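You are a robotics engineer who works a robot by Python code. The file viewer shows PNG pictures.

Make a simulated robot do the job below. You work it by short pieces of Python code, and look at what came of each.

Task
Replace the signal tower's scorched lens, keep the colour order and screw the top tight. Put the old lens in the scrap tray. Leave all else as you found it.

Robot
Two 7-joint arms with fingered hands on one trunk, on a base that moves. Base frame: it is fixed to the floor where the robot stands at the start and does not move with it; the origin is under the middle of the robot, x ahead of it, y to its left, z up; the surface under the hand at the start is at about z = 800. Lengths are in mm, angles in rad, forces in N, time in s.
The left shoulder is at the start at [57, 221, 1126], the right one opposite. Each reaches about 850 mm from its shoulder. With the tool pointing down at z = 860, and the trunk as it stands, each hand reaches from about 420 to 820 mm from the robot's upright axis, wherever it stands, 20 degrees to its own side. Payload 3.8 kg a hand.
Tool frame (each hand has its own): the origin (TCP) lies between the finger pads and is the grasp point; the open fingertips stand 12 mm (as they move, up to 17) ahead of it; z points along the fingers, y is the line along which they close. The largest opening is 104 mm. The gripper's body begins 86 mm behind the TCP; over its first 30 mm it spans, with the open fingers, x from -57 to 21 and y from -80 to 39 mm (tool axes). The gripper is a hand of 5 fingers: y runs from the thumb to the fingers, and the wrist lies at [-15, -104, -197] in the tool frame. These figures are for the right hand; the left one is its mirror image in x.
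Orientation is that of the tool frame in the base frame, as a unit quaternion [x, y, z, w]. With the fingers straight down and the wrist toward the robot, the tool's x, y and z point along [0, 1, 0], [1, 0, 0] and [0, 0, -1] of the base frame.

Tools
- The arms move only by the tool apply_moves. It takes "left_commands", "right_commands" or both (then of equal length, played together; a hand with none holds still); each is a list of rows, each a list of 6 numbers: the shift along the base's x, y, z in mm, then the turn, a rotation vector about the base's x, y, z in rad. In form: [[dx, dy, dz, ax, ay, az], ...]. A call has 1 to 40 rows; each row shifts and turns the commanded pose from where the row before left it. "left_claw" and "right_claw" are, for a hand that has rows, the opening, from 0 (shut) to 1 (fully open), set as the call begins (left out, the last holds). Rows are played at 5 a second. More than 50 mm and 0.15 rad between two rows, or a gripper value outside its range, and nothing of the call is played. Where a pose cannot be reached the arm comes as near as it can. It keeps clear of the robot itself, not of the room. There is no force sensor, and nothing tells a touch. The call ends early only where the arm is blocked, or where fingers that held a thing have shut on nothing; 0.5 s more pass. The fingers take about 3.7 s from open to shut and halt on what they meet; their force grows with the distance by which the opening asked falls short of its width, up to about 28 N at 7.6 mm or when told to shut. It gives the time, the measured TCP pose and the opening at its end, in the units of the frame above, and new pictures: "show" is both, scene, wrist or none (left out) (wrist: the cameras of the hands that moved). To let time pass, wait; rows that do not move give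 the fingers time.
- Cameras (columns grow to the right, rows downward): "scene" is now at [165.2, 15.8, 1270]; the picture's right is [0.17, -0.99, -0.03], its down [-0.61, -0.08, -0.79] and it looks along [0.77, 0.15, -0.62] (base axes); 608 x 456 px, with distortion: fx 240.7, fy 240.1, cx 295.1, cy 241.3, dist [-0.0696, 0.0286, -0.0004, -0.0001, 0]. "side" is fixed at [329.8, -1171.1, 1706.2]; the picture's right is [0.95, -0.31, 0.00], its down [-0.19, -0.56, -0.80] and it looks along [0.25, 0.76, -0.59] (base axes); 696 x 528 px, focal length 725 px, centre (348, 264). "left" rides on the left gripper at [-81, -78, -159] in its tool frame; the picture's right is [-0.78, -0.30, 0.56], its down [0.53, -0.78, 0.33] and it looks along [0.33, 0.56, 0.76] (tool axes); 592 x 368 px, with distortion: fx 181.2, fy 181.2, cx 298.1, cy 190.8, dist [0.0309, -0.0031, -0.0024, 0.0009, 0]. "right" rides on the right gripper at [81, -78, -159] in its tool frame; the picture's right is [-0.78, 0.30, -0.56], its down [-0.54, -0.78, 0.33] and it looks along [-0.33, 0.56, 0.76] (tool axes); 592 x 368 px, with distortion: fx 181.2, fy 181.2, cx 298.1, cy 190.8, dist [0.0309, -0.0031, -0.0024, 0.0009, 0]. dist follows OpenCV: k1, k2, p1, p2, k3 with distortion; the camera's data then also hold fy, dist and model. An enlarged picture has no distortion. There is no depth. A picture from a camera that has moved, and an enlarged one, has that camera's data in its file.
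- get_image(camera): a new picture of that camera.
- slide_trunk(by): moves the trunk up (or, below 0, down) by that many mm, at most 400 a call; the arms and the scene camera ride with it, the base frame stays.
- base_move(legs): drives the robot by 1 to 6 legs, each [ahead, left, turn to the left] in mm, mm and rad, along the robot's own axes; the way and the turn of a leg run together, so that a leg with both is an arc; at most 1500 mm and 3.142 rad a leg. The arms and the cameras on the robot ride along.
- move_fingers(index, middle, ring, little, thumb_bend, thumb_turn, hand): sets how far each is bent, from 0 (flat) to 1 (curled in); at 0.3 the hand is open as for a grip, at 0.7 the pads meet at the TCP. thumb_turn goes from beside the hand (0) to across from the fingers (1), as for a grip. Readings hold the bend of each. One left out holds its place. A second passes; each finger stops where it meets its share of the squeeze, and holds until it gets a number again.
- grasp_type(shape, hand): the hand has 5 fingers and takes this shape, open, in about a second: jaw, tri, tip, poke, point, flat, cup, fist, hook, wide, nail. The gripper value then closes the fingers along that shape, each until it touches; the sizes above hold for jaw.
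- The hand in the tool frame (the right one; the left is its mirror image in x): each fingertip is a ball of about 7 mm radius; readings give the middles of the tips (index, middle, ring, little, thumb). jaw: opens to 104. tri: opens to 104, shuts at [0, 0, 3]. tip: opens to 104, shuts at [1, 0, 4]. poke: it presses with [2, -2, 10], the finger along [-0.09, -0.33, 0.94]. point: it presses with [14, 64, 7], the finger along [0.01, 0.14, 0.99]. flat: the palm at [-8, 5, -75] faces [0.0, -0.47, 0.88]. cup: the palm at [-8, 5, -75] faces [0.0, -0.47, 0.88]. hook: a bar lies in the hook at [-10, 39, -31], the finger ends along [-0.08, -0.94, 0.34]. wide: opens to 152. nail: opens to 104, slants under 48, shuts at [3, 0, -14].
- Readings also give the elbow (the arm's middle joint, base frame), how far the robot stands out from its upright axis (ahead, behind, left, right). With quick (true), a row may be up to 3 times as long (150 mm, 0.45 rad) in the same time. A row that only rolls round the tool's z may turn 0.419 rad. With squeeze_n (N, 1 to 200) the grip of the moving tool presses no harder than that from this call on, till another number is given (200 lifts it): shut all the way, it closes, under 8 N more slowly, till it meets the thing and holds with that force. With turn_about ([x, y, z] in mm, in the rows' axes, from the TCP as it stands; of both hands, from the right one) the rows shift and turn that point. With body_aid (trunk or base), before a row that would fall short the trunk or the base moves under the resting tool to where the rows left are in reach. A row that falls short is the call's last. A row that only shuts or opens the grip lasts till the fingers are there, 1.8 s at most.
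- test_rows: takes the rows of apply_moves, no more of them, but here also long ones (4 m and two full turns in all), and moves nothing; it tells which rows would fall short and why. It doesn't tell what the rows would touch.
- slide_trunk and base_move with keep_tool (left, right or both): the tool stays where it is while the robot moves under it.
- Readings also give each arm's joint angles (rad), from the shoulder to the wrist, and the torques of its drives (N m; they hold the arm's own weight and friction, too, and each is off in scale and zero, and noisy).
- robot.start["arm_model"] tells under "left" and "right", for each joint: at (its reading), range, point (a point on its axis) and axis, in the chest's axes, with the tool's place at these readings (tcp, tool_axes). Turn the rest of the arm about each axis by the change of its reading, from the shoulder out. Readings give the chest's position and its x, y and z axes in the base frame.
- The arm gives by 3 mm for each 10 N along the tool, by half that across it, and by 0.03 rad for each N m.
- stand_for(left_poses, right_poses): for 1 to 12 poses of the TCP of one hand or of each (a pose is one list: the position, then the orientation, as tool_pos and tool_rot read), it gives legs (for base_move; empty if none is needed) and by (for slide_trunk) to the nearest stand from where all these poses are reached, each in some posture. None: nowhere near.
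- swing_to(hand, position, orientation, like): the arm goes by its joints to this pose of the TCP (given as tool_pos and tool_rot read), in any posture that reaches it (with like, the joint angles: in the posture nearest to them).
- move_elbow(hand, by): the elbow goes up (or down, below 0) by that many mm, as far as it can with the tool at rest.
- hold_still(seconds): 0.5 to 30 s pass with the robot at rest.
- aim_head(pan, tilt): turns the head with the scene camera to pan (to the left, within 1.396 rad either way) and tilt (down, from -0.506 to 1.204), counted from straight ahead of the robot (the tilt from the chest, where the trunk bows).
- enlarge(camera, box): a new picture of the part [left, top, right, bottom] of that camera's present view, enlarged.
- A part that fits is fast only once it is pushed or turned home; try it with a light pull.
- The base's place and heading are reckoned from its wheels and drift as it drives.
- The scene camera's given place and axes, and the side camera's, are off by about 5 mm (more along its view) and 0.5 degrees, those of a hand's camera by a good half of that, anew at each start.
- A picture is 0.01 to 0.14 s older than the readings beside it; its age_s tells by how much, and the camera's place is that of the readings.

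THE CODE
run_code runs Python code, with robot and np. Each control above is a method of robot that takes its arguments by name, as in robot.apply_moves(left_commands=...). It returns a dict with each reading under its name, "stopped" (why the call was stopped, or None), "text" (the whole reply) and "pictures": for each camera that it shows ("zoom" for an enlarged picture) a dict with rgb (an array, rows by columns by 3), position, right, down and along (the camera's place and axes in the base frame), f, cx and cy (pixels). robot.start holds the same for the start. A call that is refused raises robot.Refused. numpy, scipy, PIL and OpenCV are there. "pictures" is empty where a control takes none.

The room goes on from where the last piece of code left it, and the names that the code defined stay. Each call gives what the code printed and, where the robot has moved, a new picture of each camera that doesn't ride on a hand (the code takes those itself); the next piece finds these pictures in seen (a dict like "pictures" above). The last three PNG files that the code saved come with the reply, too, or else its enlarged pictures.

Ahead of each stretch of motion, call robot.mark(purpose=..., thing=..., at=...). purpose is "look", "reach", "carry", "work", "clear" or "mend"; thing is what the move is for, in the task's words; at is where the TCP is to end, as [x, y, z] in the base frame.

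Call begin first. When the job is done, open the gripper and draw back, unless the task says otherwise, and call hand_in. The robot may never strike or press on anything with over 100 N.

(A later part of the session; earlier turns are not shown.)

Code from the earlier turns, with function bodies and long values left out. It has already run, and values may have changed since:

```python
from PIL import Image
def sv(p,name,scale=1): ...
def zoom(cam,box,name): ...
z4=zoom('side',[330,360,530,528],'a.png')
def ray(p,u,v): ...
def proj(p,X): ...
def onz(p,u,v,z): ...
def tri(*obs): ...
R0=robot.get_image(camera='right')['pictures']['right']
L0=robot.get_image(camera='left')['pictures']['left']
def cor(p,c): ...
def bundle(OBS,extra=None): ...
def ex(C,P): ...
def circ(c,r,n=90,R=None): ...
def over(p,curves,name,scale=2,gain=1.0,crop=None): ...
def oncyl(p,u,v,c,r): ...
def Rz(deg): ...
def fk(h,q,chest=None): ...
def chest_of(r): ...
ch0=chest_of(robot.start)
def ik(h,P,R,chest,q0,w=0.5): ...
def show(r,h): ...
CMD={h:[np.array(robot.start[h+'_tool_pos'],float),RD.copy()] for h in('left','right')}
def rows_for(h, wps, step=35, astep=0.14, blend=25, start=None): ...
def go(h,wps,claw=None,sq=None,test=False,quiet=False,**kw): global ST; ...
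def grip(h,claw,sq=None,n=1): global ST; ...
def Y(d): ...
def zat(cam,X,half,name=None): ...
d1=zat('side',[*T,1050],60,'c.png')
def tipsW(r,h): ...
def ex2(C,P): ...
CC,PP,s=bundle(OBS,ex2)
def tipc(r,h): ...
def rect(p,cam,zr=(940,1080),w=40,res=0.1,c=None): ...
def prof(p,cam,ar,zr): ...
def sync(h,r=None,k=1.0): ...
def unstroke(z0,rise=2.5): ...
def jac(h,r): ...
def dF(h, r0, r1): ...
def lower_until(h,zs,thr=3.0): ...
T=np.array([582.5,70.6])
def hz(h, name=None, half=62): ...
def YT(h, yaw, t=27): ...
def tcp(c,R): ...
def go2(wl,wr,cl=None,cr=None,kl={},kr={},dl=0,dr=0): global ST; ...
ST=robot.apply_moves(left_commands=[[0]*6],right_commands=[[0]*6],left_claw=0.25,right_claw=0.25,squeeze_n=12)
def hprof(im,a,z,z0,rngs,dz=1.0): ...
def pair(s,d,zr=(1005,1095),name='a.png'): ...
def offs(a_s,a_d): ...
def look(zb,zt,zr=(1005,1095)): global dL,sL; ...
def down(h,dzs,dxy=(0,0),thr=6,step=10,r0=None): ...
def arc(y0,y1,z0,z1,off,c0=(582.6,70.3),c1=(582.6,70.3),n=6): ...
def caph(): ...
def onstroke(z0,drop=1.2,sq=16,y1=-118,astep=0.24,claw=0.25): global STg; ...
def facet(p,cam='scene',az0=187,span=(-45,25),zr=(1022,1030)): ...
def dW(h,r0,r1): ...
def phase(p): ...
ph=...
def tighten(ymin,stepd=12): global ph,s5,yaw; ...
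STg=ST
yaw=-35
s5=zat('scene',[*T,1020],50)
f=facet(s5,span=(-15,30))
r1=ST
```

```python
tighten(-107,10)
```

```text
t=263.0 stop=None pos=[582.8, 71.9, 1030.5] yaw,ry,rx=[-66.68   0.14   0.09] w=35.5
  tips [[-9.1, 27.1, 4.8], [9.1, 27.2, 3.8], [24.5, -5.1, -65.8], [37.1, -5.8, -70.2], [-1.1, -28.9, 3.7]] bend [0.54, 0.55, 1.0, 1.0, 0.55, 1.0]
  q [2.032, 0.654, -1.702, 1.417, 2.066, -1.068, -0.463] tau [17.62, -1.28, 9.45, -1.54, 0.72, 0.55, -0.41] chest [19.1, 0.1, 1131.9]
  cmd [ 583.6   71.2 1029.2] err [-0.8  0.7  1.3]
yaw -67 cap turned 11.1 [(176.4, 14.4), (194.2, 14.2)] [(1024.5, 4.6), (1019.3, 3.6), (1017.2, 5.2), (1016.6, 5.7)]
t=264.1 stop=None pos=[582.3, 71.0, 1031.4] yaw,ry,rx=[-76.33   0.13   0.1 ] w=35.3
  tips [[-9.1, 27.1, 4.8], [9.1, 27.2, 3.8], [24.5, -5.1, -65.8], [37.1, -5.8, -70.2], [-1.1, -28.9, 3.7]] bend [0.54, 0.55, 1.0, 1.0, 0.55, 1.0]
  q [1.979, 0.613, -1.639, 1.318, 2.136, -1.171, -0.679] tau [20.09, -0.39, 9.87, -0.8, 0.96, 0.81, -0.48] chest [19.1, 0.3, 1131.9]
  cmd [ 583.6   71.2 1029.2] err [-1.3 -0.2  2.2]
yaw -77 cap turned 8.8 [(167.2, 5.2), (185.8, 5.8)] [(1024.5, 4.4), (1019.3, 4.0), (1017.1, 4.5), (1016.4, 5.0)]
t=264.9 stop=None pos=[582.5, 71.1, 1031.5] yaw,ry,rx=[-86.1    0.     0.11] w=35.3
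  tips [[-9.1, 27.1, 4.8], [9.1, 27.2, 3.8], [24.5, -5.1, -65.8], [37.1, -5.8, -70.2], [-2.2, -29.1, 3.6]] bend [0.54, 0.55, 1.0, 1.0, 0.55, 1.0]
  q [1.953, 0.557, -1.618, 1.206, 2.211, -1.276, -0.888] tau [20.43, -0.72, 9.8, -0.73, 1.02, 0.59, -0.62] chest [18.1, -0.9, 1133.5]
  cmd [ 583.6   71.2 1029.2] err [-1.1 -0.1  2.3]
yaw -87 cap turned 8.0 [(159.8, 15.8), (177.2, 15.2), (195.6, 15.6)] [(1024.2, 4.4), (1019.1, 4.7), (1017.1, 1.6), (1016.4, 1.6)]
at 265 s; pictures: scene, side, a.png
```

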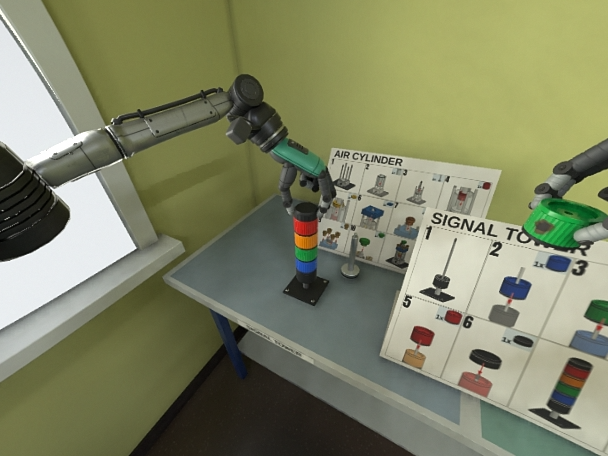

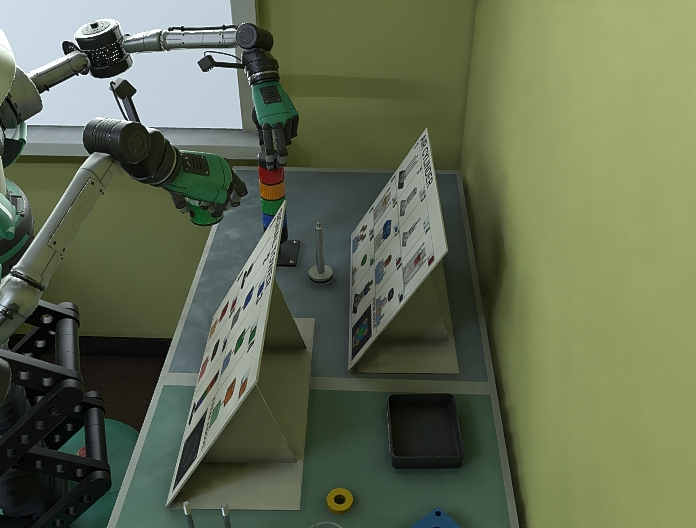

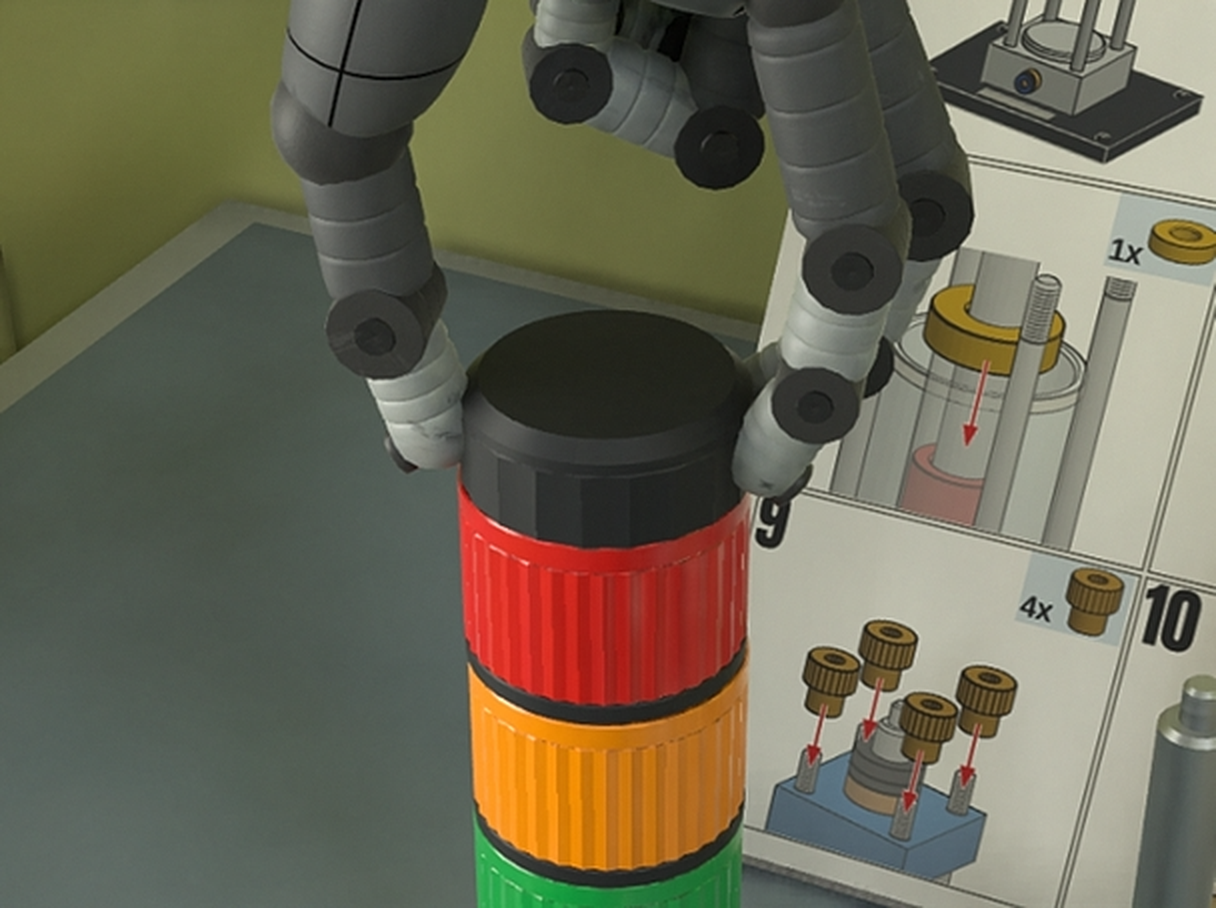

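```python
Dn=robot.get_image(camera='side')['pictures']['side']; qd=cor(Dn,CC['side'])
e1=onz(qd,233,167,800); e0=onz(qd,108,528,800); lv=(e1-e0)[:2]; lv/=np.linalg.norm(lv); dv=np.array([lv[1],-lv[0]]); print(dv,lv)
def DL(X): X=np.array(X); return np.r_[X[:2]@dv,X[:2]@lv,X[2:]]
q4=cor(z4,CC['side'])
for zr in(830,835,840): print(zr,[DL(onz(q4,u,v,zr))[:2].round() for u,v in((213,106),(424,104),(457,303),(226,307))])
print('bottom',[DL(onz(q4,u,v,800))[:2].round() for u,v in((228,342),(455,339))])
for n,(u,v,z) in dict(StopL=(285,201,1064),StopR=(258,386,1064),SbotR=(167,507,800),AtopR=(447,250,1064),AbotR=(349,372,800),Afoot=(458,373,800),front=(108,528,800),back=(520,528,800),yellow=(340,499,812),rod1=(187,503,900),rod2=(225,505,900)).items(): print(n,DL(onz(qd,u,v,z)),onz(qd,u,v,z))
zb=zoom('side',[0,270,260,528],'a.png'); sv(zb,'a.png',2)
Rn=robot.get_image(camera='right')['pictures']['right']; sv(Rn,'b.png',2)
Ln=robot.get_image(camera='left')['pictures']['left']; sv(Ln,'c.png',2)
print(ST['text'])
```

```text
[ 0.94 -0.35] [0.35 0.94]
830 [array([ 753., -151.]), array([ 863., -145.]), array([ 869., -273.]), array([ 759., -280.])]
835 [array([ 753., -156.]), array([ 862., -149.]), array([ 868., -277.]), array([ 759., -284.])]
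840 [array([ 753., -160.]), array([ 861., -154.]), array([ 867., -281.]), array([ 759., -288.])]
bottom [array([ 761., -277.]), array([ 871., -270.])]
StopL [ 574.06   59.7  1064.  ] [ 558.06 -147.25 1064.  ]
StopR [ 588.89 -365.61 1064.  ] [ 421.46 -550.3  1064.  ]
SbotR [ 436.26 -357.48  800.  ] [ 281.58 -488.7   800.  ]
AtopR [ 836.79  -71.   1064.  ] [ 757.56 -362.44 1064.  ]
AbotR [687.73 -74.07 800.  ] [ 617.05 -312.59  800.  ]
Afoot [877.73 -68.37 800.  ] [ 796.78 -374.46  800.  ]
front [ 361.65 -394.82  800.  ] [ 198.58 -497.23  800.  ]
back [ 940.65 -370.17  800.  ] [ 748.86 -679.01  800.  ]
yellow [ 685.69 -341.89  812.  ] [ 520.39 -562.37  812.  ]
rod1 [ 492.26 -418.88  900.  ] [ 312.23 -565.94  900.  ]
rod2 [ 541.81 -419.76  900.  ] [ 358.27 -584.3   900.  ]
clock: 264.9
left_tool_pos: [582.5, 71.1, 1031.5]
left_tool_rot: [0.999, 0.034, 0.0, -0.001]
left_grip_width: 35.3
left_shape: tri
left_bend: [0.54, 0.55, 1.0, 1.0, 0.55, 1.0]
left_fingertips: [[-9.1, 27.1, 4.8], [9.1, 27.2, 3.8], [24.5, -5.1, -65.8], [37.1, -5.8, -70.2], [-2.2, -29.1, 3.6]]
left_joint angles: [1.953, 0.557, -1.618, 1.206, 2.211, -1.276, -0.888]
left_joint torques: [20.43, -0.72, 9.8, -0.73, 1.02, 0.59, -0.62]
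left_elbow: [313.8, 348.4, 1183.3]
right_tool_pos: [418.6, -230.6, 1136.8]
right_tool_rot: [0.688, 0.688, 0.164, -0.164]
right_grip_width: 41.4
right_shape: tri
right_bend: [0.55, 0.54, 1.0, 1.0, 0.55, 1.0]
right_fingertips: [[9.3, 27.3, 3.8], [-7.9, 27.9, 4.4], [-24.6, -4.3, -65.6], [-37.2, -5.7, -70.9], [-0.7, -29.2, 2.9]]
right_joint angles: [1.295, 1.52, -0.504, 2.211, -1.354, 1.316, -2.225]
right_joint torques: [7.67, 2.9, 7.22, -2.0, -0.06, -0.71, 0.06]
right_elbow: [93.6, -512.5, 1138.6]
left joints allow a turn about the tool's z of: [0.698, -3.491]
trunk travel left (down, up): [-206.0, 250.0]
robot x, y, heading: [1.6, 1.0, 0.003]
stands out: [646.0, 316.0, 418.0, 580.0]
chest position: [18.1, -0.9, 1133.5]
chest axes: [[0.9865, 0.0002, -0.1641], [-0.0002, 1.0, 0.0], [0.1641, 0.0, 0.9865]]
head pan, tilt: [0.169, 0.501]
at 265 s; pictures: a.png, b.png, c.png
```

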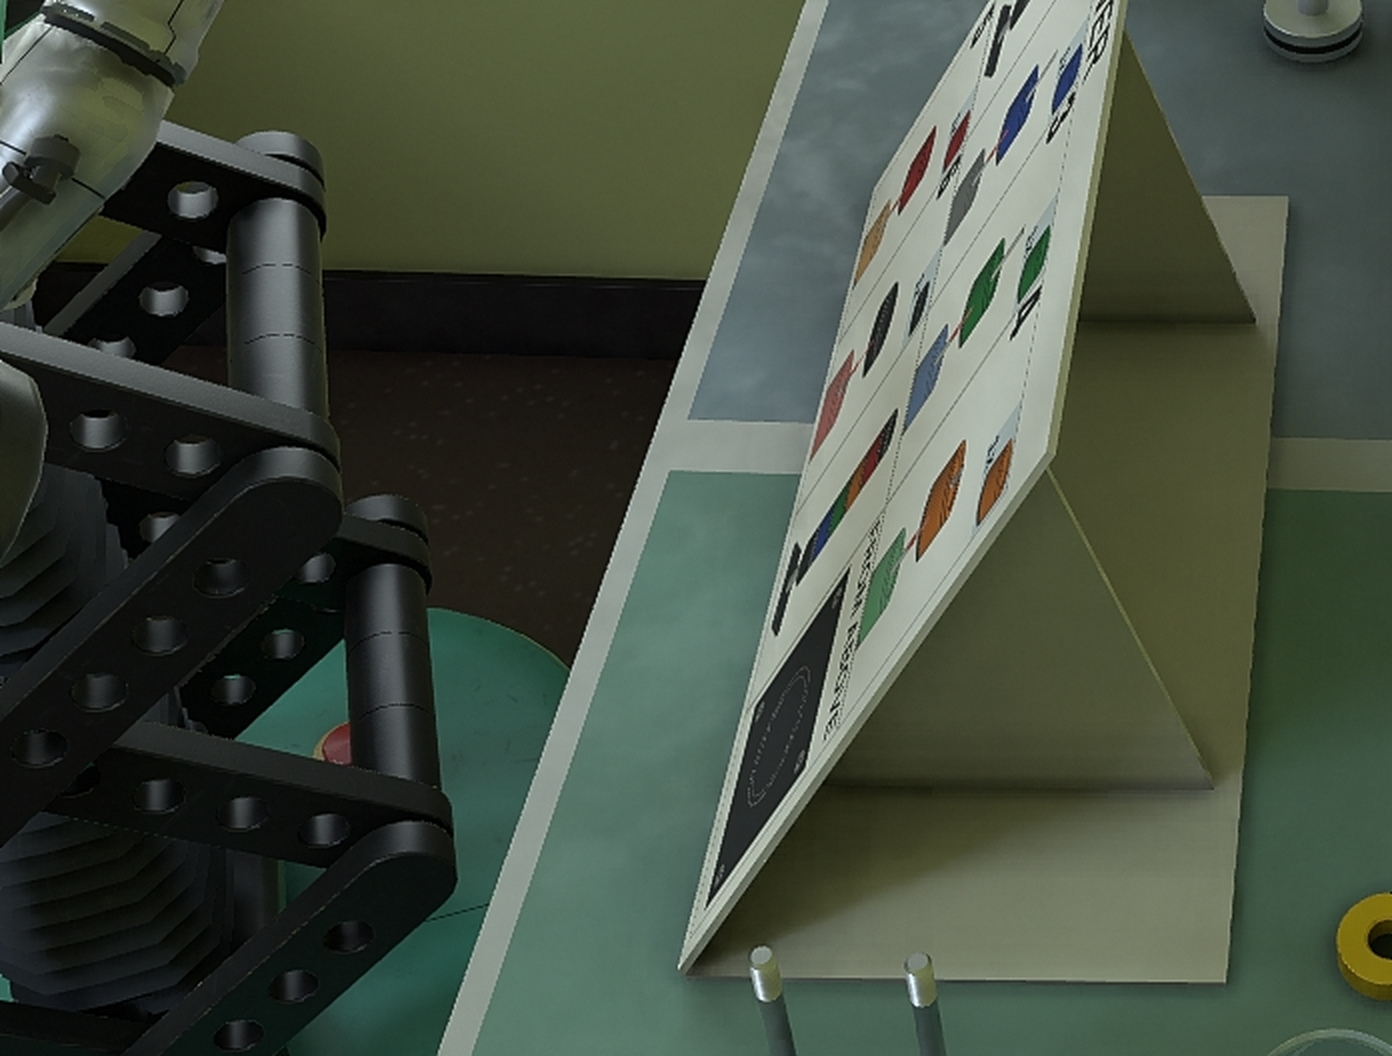

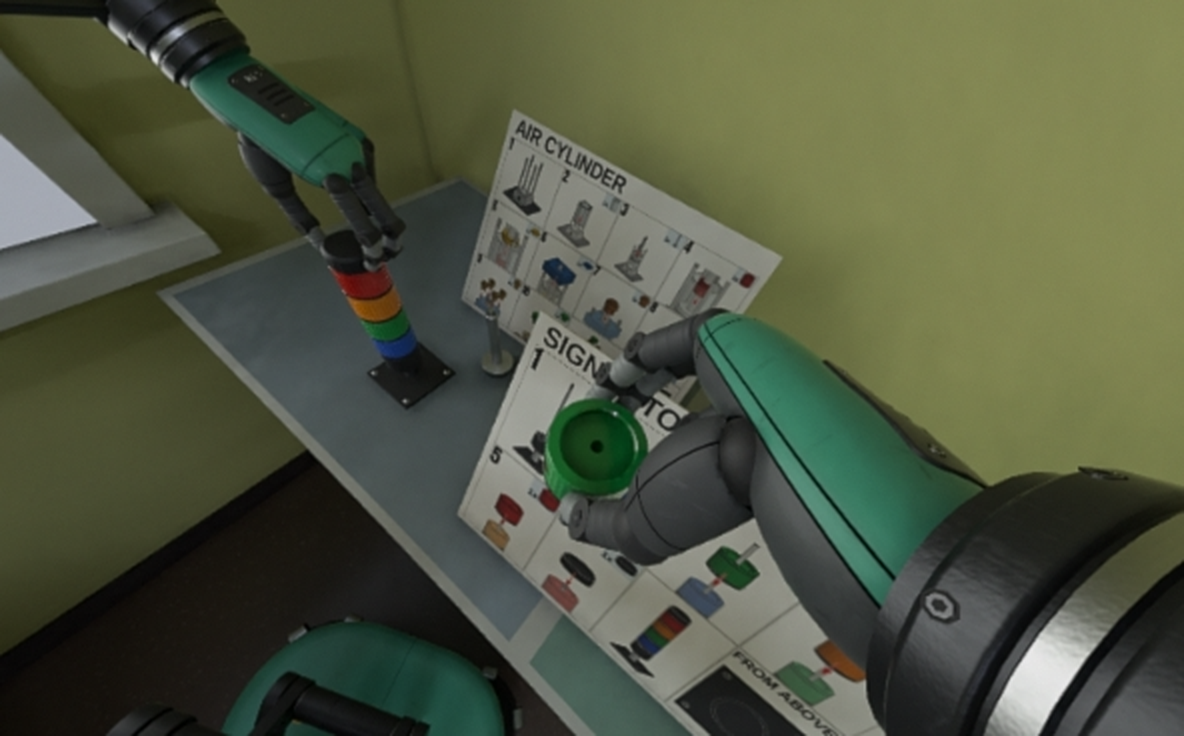

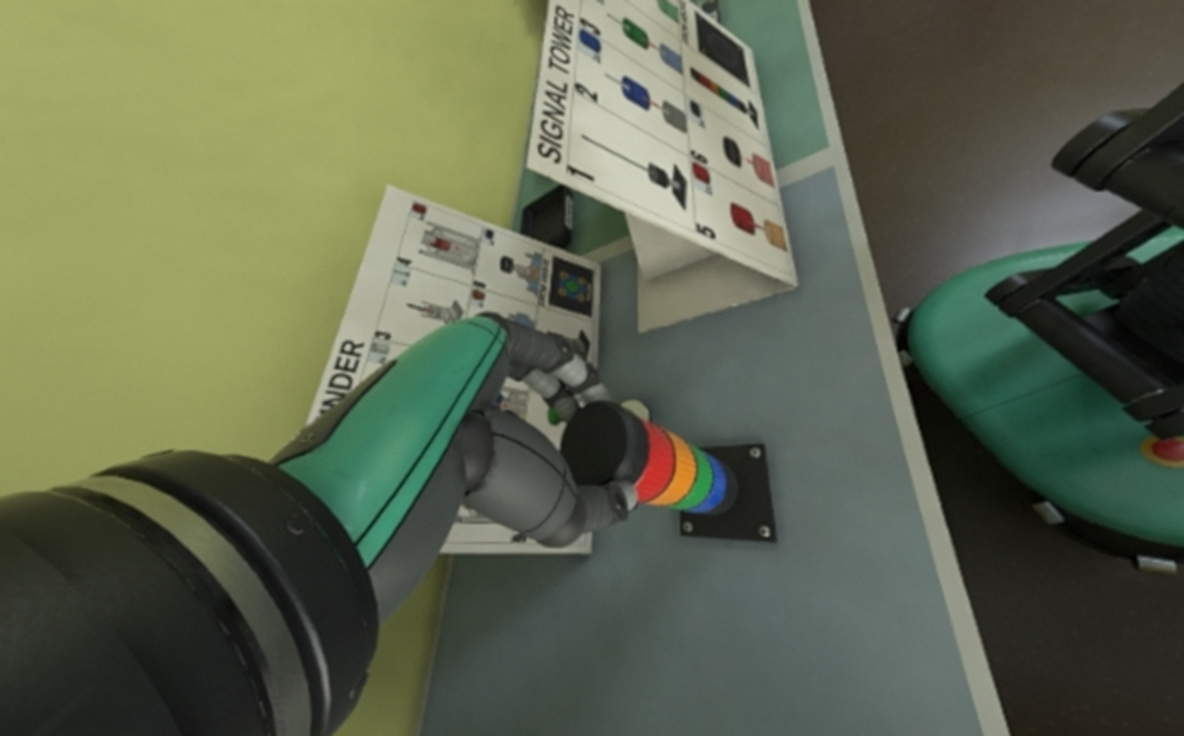

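```python
zlab=zoom('left',[250,92,305,126],'a.png'); im=(255*(zlab['rgb']/255.)**0.6).astype(np.uint8); Image.fromarray(im).rotate(-90,expand=True).save('a.png')
zs=zoom('scene',[170,280,420,456],'b.png'); over(zs,[],'b.png',gain=1.5)
qL=cor(Ln,CC['left']); qR=cor(Rn,CC['right']); qL0=cor(L0,CC['left'])
# bumper clips on the base, lift knees
for n,o in dict(clipL1=[(qL,1047/2,513/2),(qR,352/2,620/2),(qL0,905/2,630/2)],clipL2=[(qL,1157/2,564/2),(qR,298/2,634/2),(qL0,877/2,673/2)],clipR1=[(qL,903/2,358/2),(qR,490/2,673/2),(qL0,1122/2,570/2)],clipR2=[(qL,901/2,315/2),(qR,518/2,718/2)]).items():
    X,e=tri(*o); print(n,X,DL(X),e)
qb=cor(zb,CC['side'])
for n,(u,v) in dict(k1=(343,490),k2=(457,860)).items():
    o,d=ray(qb,u/2,v/2)
    for y in(-80,-110): X=o+d*(y-o[1])/d[1]; print(n,X,DL(X))
```

```text
clipL1 [210.78 181.58 155.83] [132.91 244.41 155.83] [5.1, 2.5, 3.1]
clipL2 [152.28 280.13 149.95] [ 43.33 315.89 149.95] [1.4, 1.2, 0.3]
clipR1 [ 212.07 -179.34  155.3 ] [261.8  -92.71 155.3 ] [3.9, 2.0, 3.1]
clipR2 [ 158.31 -275.88  153.72] [ 245.68 -202.04  153.72] [1.9, 1.9]
k1 [154.83 -80.   675.86] [173.12 -20.05 675.86]
k1 [ 159.66 -110.    704.22] [188.25 -46.4  704.22]
k2 [154.64 -80.   396.66] [172.94 -20.12 396.66]
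k2 [ 159.48 -110.    432.7 ] [188.08 -46.47 432.7 ]
at 265 s; pictures: a.png, b.png
```

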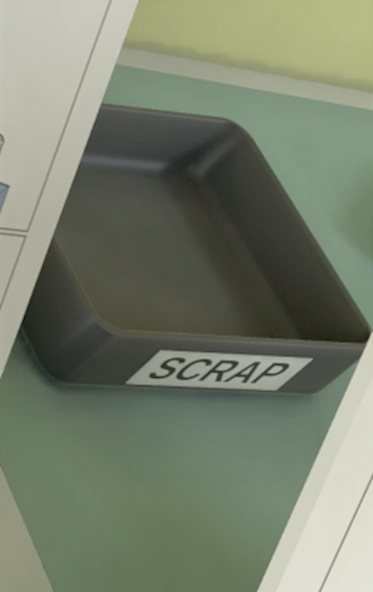

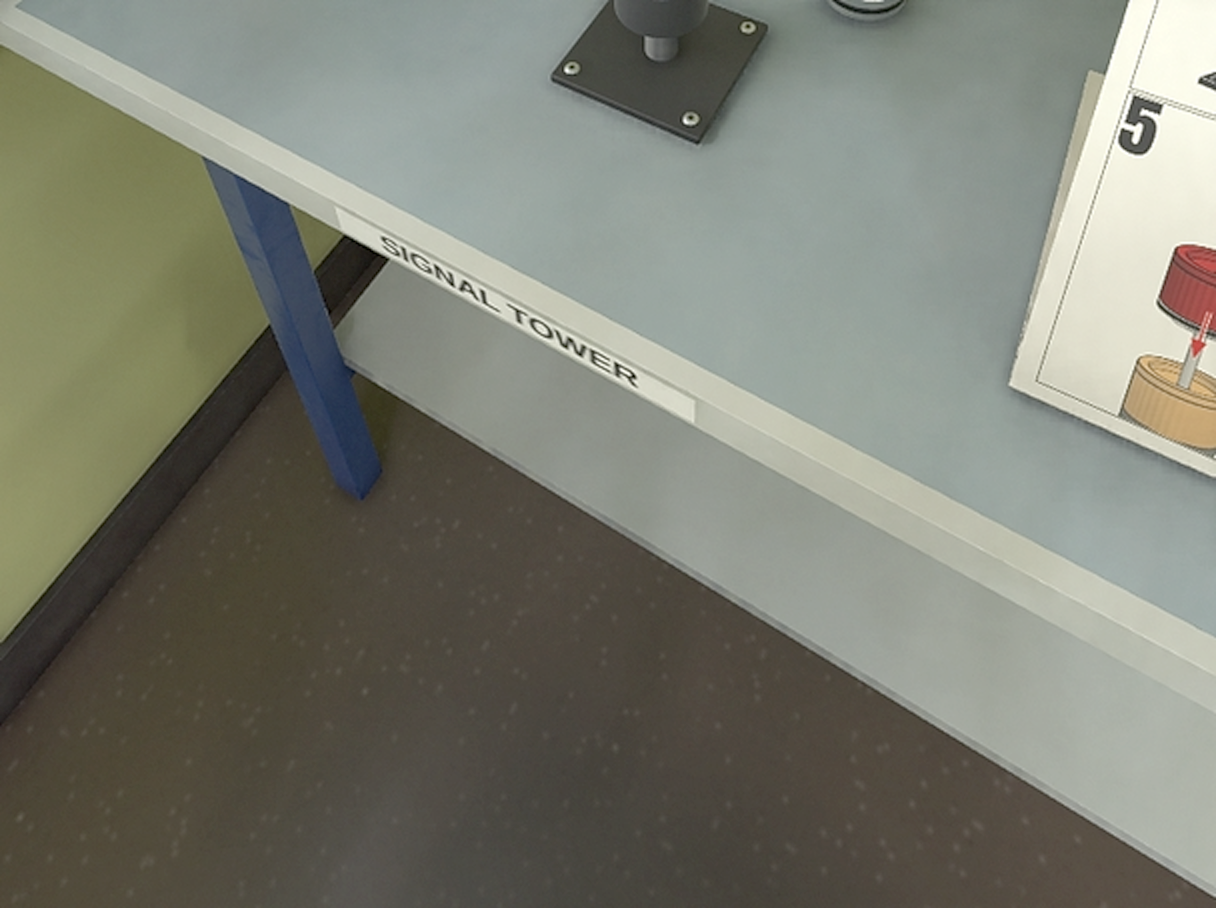

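```python
qs=cor(zs,CC['scene']); foot=DL(onz(qs,361/2,499/2,0)); foot2=DL(onz(qs,381/2,472/2,0)); print(foot,foot2)
o,d=ray(qs,346/2,360/2); t=(foot[1]-o[:2]@lv)/(d[:2]@lv); sh=DL(o+d*t); print('shelf',sh,DL(onz(qs,1200/2,880/2,sh[2])))
def W3(d,l,z): return np.r_[d*dv+l*lv,z]
def sheet(a,b,c,d_,n=22):
    return np.array([(a*(1-u)+b*u)*(1-v)+(c*(1-u)+d_*u)*v for u in np.linspace(0,1,n+12) for v in np.linspace(0,1,n)])
BS=sheet(W3(574,62,1064),W3(589,-366,1064),W3(425,57,800),W3(436,-358,800))
BA=sheet(W3(825,345,1064),W3(837,-73,1064),W3(676,342,800),W3(688,-75,800))
RODS=np.array([W3(d_,l_,z) for d_ in(490,545) for l_ in(-420,-475,-520) for z in range(800,960,15)])
OB=np.vstack([BS,BA,RODS])
def segd(P,a,b):
    ab=b-a; t=np.clip((P-a)@ab/(ab@ab+1e-9),0,1); return np.linalg.norm(P-a-t[:,None]*ab,axis=1).min()
def clear(q,ch,h='right'):
    P,R,pts=fk(h,q,ch); cam=P+R@[81,-78,-159]
    return dict(up=segd(OB,pts[1],pts[3])-45,elb=segd(OB,pts[3],pts[3])-70,fore=segd(OB,pts[3],pts[5])-38,wr=segd(OB,pts[5],pts[6])-52,
      hand=min(segd(OB,pts[6],P+R@[-18,20,-85])-45,segd(OB,P+R@[-18,20,-85],P+R@[-10,0,-20])-60),cam=segd(OB,cam,pts[6])-22)
def chest_at(d,l,head,dz):
    Rb=Rz(head); return (W3(d,l,0)+Rb@(ch0[0]*[1,1,0])+[0,0,ch0[0][2]+dz],Rb@ch0[1])
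res=[]
for (bd,bl,head) in((90,0,0),(90,-150,0),(90,-280,0),(80,-150,25),(80,-300,25)):
  for dz in(0,120,240):
    ch=chest_at(bd,bl,head,dz)
    for yw in(-10,15,40):
        R=YT('right',yw); q,e=ik('right',tcp(W3(806,-220,828),R),R,ch,np.array([1.5,.6,-1.3,1.2,-2.1,1.1,-2.0]))
        c=clear(q,ch); k=min(c,key=c.get)
        if e<2: print((bd,bl,head,dz,yw),q,'clear',k,round(c[k]),{k:round(v) for k,v in c.items()})
```

```text
[442.35 597.49   0.  ] [474.25 596.12   0.  ]
shelf [479.78 597.49 229.2 ] [ 482.2  -161.38  229.2 ]
(90, -150, 0, 0, -10) [ 1.26  1.08 -1.27  1.37 -1.66  0.63 -2.59] clear fore 21 {'up': 73, 'elb': 48, 'fore': 21, 'wr': 97, 'hand': 125, 'cam': 133}
(90, -150, 0, 120, -10) [ 1.05  0.9  -1.23  1.11 -1.55  0.45 -2.84] clear fore 0 {'up': 135, 'elb': 110, 'fore': 0, 'wr': 97, 'hand': 125, 'cam': 133}
(90, -280, 0, 0, -10) [ 1.37  0.79 -1.37  1.29 -1.93  0.67 -2.25] clear elb 40 {'up': 65, 'elb': 40, 'fore': 48, 'wr': 97, 'hand': 125, 'cam': 133}
(90, -280, 0, 120, -10) [ 1.2   0.63 -1.4   1.   -1.88  0.44 -2.4 ] clear fore 26 {'up': 128, 'elb': 103, 'fore': 26, 'wr': 97, 'hand': 125, 'cam': 133}
(80, -150, 25, 0, -10) [ 1.17  1.79 -1.49  1.63 -1.22  0.33 -2.76] clear fore 7 {'up': 145, 'elb': 121, 'fore': 7, 'wr': 97, 'hand': 125, 'cam': 133}
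(80, -150, 25, 120, -10) [-0.4   1.38  0.01  1.39 -1.19  0.24 -2.99] clear fore 6 {'up': 146, 'elb': 121, 'fore': 6, 'wr': 97, 'hand': 125, 'cam': 133}
(80, -150, 25, 240, -10) [ 0.87  1.18 -1.73  0.92 -2.31 -0.3  -1.55] clear fore 29 {'up': 161, 'elb': 136, 'fore': 29, 'wr': 97, 'hand': 125, 'cam': 133}
(80, -300, 25, 0, -10) [ 0.56  1.44 -0.65  1.63 -1.99  0.58 -2.05] clear fore 54 {'up': 99, 'elb': 78, 'fore': 54, 'wr': 97, 'hand': 125, 'cam': 133}
(80, -300, 25, 120, -10) [ 0.8   1.27 -1.13  1.39 -2.15  0.32 -1.93] clear fore 42 {'up': 171, 'elb': 146, 'fore': 42, 'wr': 97, 'hand': 125, 'cam': 133}
(80, -300, 25, 240, -10) [ 0.88  0.97 -1.46  0.93 -1.72  0.03 -2.31] clear fore 31 {'up': 163, 'elb': 138, 'fore': 31, 'wr': 97, 'hand': 125, 'cam': 133}
at 265 s; pictures: none, as the robot has not moved
```

```python
qR0=cor(R0,CC['right']); print('table right end',DL(onz(qR0,817/2,683/2,800)),'tube',DL(onz(qR0,668/2,680/2,800)),'blue',DL(onz(qR0,684/2,583/2,815)))
for (bd,bl,head) in((125,-280,0),(125,-360,0),(120,-330,10)):
  for dz in(0,60,120):
    ch=chest_at(bd,bl,head,dz)
    for yw in(-10,5,20):
        R=YT('right',yw); out=[]
        for q0 in([1.1,.8,-0.8,1.3,-2.1,.9,-2.0],[1.6,.8,-1.7,1.3,-2.1,.7,-2.0]):
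            q,e=ik('right',tcp(W3(806,-220,828),R),R,ch,np.array(q0)); c=clear(q,ch); k=min(c,key=c.get)
            if e<2: out.append(f"{q} elbz {fk('right',q,ch)[2][3][2]:.0f} {k} {c[k]:.0f}")
        if out: print((bd,bl,head,dz,yw),' | '.join(out))
```

```text
table right end [ 926.8  -839.26  800.  ] tube [ 683.93 -462.26  800.  ] blue [ 818.9  -399.87  815.  ]
(125, -280, 0, 0, -10) [ 1.06  0.8  -0.97  1.48 -2.18  0.84 -2.22] elbz 1001 elb 10 | [ 1.53  0.88 -1.64  1.48 -1.99  0.59 -2.01] elbz 1081 fore 57
(125, -280, 0, 0, 5) [ 1.33  0.83 -1.32  1.31 -1.63  0.69 -2.7 ] elbz 1047 elb 46 | [ 1.56  0.84 -1.68  1.31 -1.43  0.55 -2.71] elbz 1085 fore 76
(125, -280, 0, 60, -10) [ 0.99  0.75 -1.    1.37 -2.22  0.72 -2.25] elbz 1042 elb 35 | [ 1.49  0.82 -1.76  1.37 -2.04  0.44 -1.94] elbz 1127 fore 49
(125, -280, 0, 60, 5) [ 1.23  0.77 -1.31  1.2  -1.61  0.6  -2.81] elbz 1080 fore 69 | [ 1.28  0.78 -1.4   1.2  -1.55  0.56 -2.81] elbz 1090 fore 69
(125, -280, 0, 120, -10) [ 0.96  0.68 -1.05  1.22 -2.21  0.58 -2.3 ] elbz 1086 fore 40 | [ 1.39  0.73 -1.77  1.22 -2.08  0.33 -1.93] elbz 1159 fore 42
(125, -280, 0, 120, 5) [ 1.09  0.66 -1.2   1.03 -1.6   0.56 -2.98] elbz 1106 fore 55 | [ 1.19  0.68 -1.38  1.03 -1.46  0.49 -2.99] elbz 1122 fore 57
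(125, -360, 0, 0, -10) [ 1.15  0.58 -1.02  1.33 -2.3   0.88 -2.14] elbz 995 fore 15 | [ 1.51  0.66 -1.6   1.33 -2.08  0.65 -1.9 ] elbz 1070 fore 67
(125, -360, 0, 0, 5) [ 1.29  0.59 -1.2   1.17 -1.83  0.76 -2.6 ] elbz 1025 elb 37 | [ 1.51  0.63 -1.58  1.17 -1.59  0.59 -2.57] elbz 1069 elb 72
(125, -360, 0, 60, -10) [ 1.05  0.51 -0.99  1.22 -2.36  0.77 -2.19] elbz 1029 elb 32 | [ 1.47  0.6  -1.71  1.22 -2.12  0.51 -1.85] elbz 1114 fore 58
(125, -360, 0, 60, 5) [ 1.22  0.54 -1.22  1.05 -1.8   0.65 -2.7 ] elbz 1063 elb 60 | [ 1.47  0.56 -1.69  1.05 -1.47  0.46 -2.68] elbz 1112 fore 78
(125, -360, 0, 120, -10) [ 0.99  0.44 -1.    1.06 -2.37  0.64 -2.26] elbz 1072 fore 47 | [ 1.41  0.5  -1.8   1.06 -2.12  0.37 -1.82] elbz 1153 fore 49
(125, -360, 0, 120, 5) [ 1.19  0.44 -1.3   0.86 -1.65  0.52 -2.88] elbz 1109 fore 64 | [ 1.22  0.45 -1.39  0.86 -1.57  0.49 -2.88] elbz 1116 fore 64
(120, -330, 10, 0, -10) [ 1.01  0.96 -0.95  1.56 -2.24  0.82 -2.04] elbz 1014 fore 33 | [ 1.55  1.04 -1.68  1.56 -2.11  0.6  -1.81] elbz 1090 fore 67
(120, -330, 10, 0, 5) [ 1.21  0.99 -1.19  1.42 -1.77  0.69 -2.54] elbz 1044 elb 55 | [ 1.53  1.01 -1.64  1.42 -1.59  0.53 -2.51] elbz 1087 elb 89
(120, -330, 10, 60, -10) [ 0.95  0.9  -0.99  1.46 -2.3   0.7  -2.04] elbz 1055 fore 58 | [ 1.47  0.97 -1.74  1.46 -2.22  0.48 -1.71] elbz 1132 fore 61
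(120, -330, 10, 60, 5) [ 1.09  0.91 -1.15  1.31 -1.78  0.6  -2.62] elbz 1075 elb 74 | [ 1.48  0.94 -1.75  1.31 -1.51  0.39 -2.58] elbz 1132 fore 83
(120, -330, 10, 120, -10) [ 0.91  0.83 -1.06  1.32 -2.33  0.56 -2.04] elbz 1098 fore 53 | [ 1.36  0.88 -1.75  1.32 -2.32  0.37 -1.63] elbz 1164 fore 55
(120, -330, 10, 120, 5) [ 1.05  0.83 -1.21  1.16 -1.7   0.48 -2.75] elbz 1115 fore 73 | [ 1.17  0.85 -1.42  1.16 -1.58  0.41 -2.74] elbz 1134 fore 75
at 265 s; pictures: none, as the robot has not moved
```

```python
robot.mark(purpose='clear',thing='signal tower',at=[455,228,1115])
grip('left',0.72)
go('left',[([582.6,71,1085],None),([455,228,1115],Y(-40))],step=[18,35],claw=1.0)
sF=zoom('scene',[245,190,385,310],'a.png'); sv(sF,'a.png',2)
dF_=zat('side',[*T,980],70,'b.png')
print(prof(d1,'side',(-9,-7),(960,1055))); print(prof(dF_,'side',(-9,-7),(960,1055)))
print(facet(zat('scene',[*T,1020],50)))
```

```text
t=267.3 stop=None pos=[582.9, 71.5, 1031.1] yaw,ry,rx=[-87.25   0.11  -0.  ] w=76.3
  tips [[-9.8, 44.4, 4.0], [8.8, 45.0, 3.6], [25.4, -7.2, -55.1], [35.6, -7.7, -61.4], [-0.1, -46.2, 2.5]] bend [0.41, 0.41, 0.95, 0.96, 0.41, 0.99]
  q [1.948, 0.548, -1.613, 1.187, 2.217, -1.295, -0.916] tau [17.91, -0.55, 7.88, -1.35, 0.74, 0.49, -0.01] chest [17.6, -1.0, 1133.5]
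t=269.6 stop=None pos=[454.5, 227.2, 1118.1] yaw,ry,rx=[-40.35  -0.1    0.05] w=100.0
  tips [[-9.4, 58.1, 2.9], [8.8, 59.0, 4.3], [25.4, -7.2, -55.1], [35.6, -7.7, -61.4], [-0.4, -59.0, 1.8]] bend [0.31, 0.3, 0.95, 0.96, 0.32, 0.97]
  q [2.325, 1.299, -1.641, 1.997, 1.899, -1.306, 0.056] tau [9.48, -4.38, 7.36, -2.68, 0.18, 0.73, -0.04] chest [17.4, -0.8, 1132.2]
  cmd [ 455.  228. 1115.] err [-0.5 -0.8  3.1]
[(1050.5, 11.0), (1046.2, 1.7), (1044.7, 1.8), (1041.3, 12.3), (1040.7, 2.9), (1037.9, 3.6), (1037.3, 1.8), (1036.9, 1.7), (1036.1, 2.5), (1034.9, 11.2), (1034.1, 3.4), (1033.4, 6.3), (1032.8, 2.8), (1031.4, 1.5), (1030.7, 11.5), (1026.6, 12.7), (1021.7, 4.8), (1019.9, 2.6), (1019.2, 2.1), (1005.6, 7.2), (1000.3, 3.2), (999.7, 3.3), (972.8, 8.2), (968.8, 16.4), (963.7, 4.6), (962.9, 3.8)]
[(1053.3, 2.5), (1047.6, 8.6), (1026.4, 8.8), (1021.7, 4.3), (1019.7, 4.7), (1019.1, 5.1), (1005.3, 7.3), (1000.8, 4.2), (1000.2, 2.7), (973.3, 5.6), (972.7, 5.2), (969.4, 4.3), (968.7, 15.3), (963.7, 6.7), (962.9, 4.5)]
[(159.8, 15.8), (178.0, 16.0), (196.2, 16.2)]
at 270 s; pictures: scene, side, a.png, b.png
```

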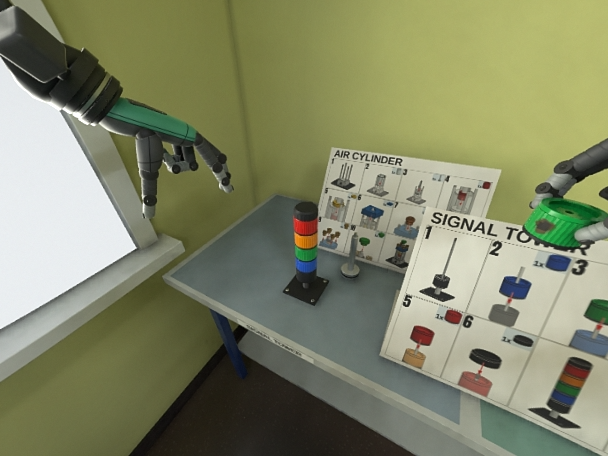

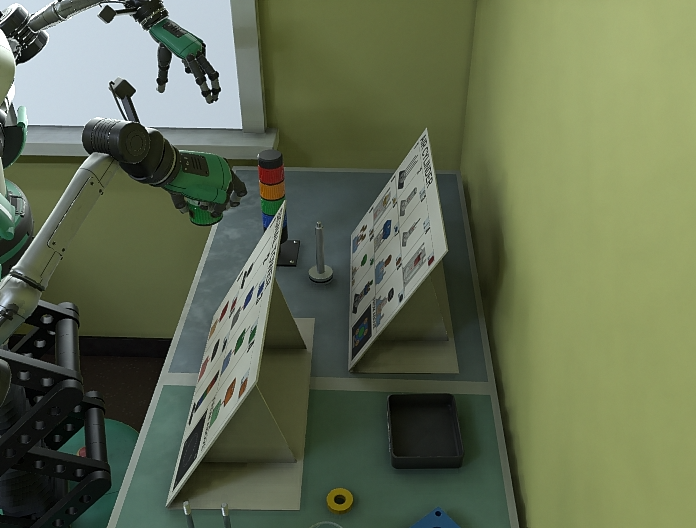

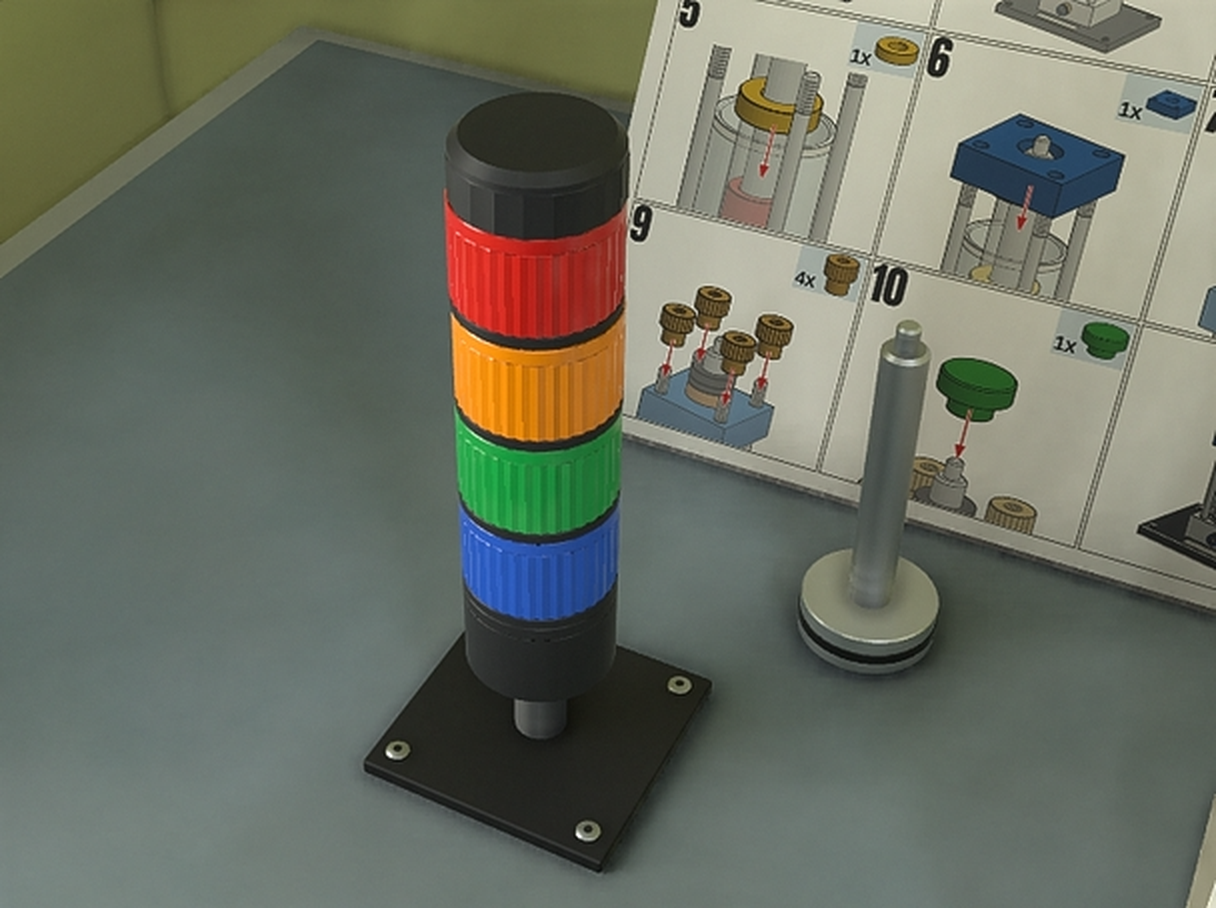

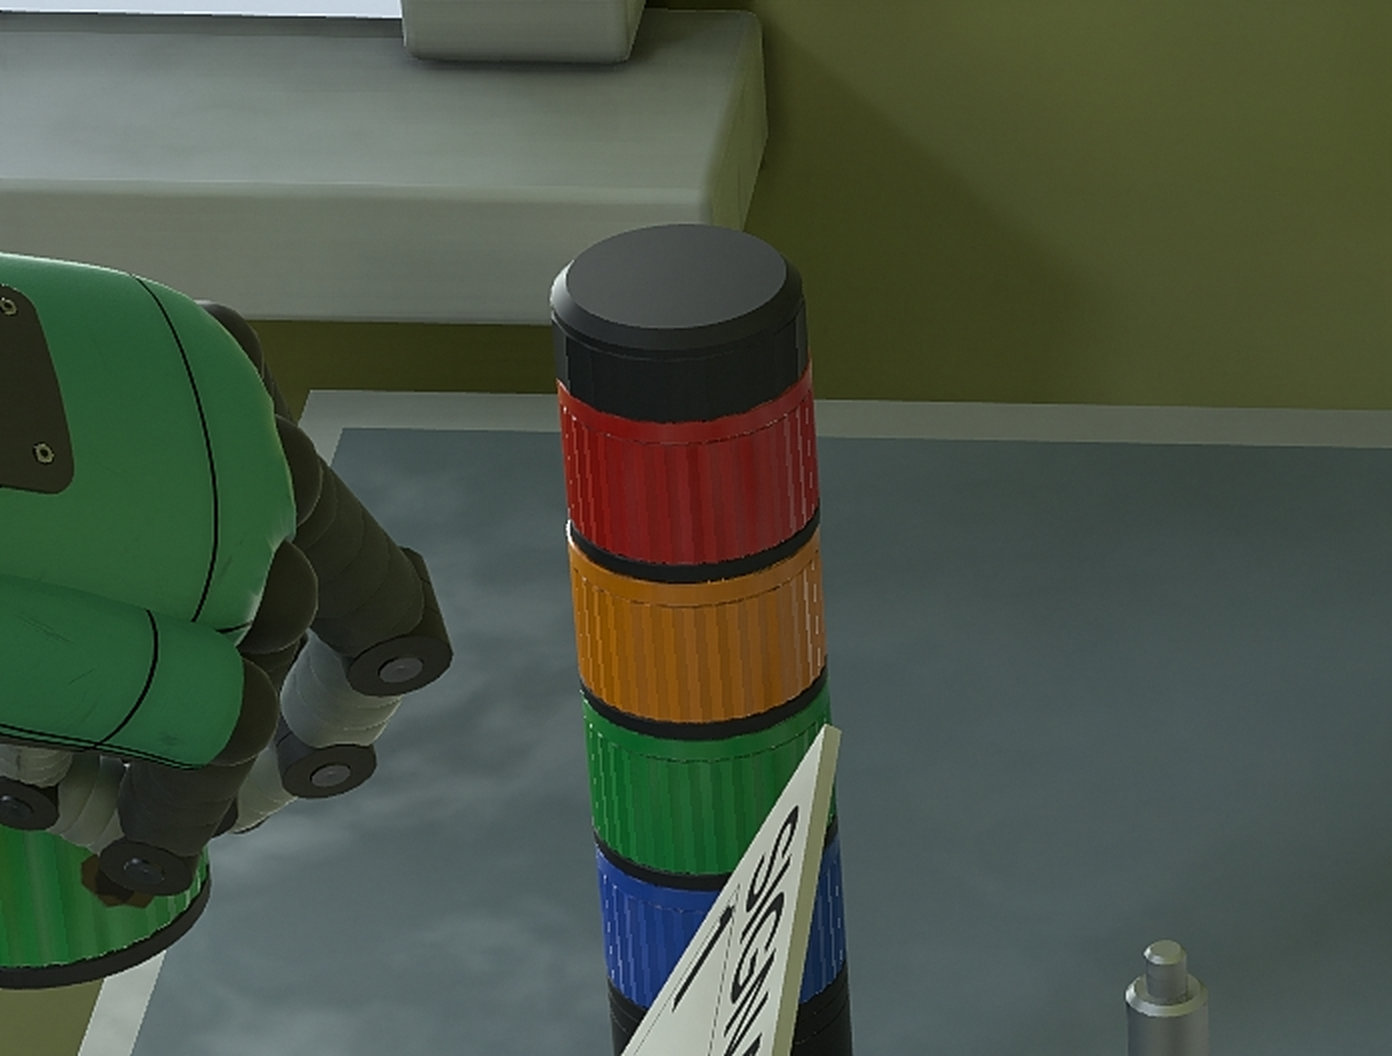

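```python
TR=W3(809,-216,828)
robot.mark(purpose='carry',thing='old scorched lens to the scrap tray',at=[float(x) for x in TR])
ST=robot.slide_trunk(by=60); show(ST,'right'); print(ST['chest axes'])
ST=robot.aim_head(pan=-1.0,tilt=0.62); sv(ST['pictures']['scene'],'a.png',2)
```

```text
t=271.0 stop=None pos=[420.6, -231.7, 1195.0] yaw,ry,rx=[-0.02  0.08 26.89] w=41.2
  tips [[7.6, 27.3, 3.2], [-8.0, 27.9, 4.1], [-24.6, -4.3, -65.6], [-37.2, -5.7, -70.9], [-1.4, -30.1, 3.7]] bend [0.55, 0.54, 1.0, 1.0, 0.55, 1.0]
  q [1.056, 1.367, -0.328, 2.154, -1.471, 1.408, -2.225] tau [8.75, 3.56, 7.52, -1.29, -0.04, -0.71, 0.16] chest [-1.3, -0.4, 1193.3]
[[0.9953, 0.0, -0.0972], [0.0, 1.0, 0.0], [0.0972, 0.0, 0.9953]]
at 273 s; pictures: scene, side, a.png
```

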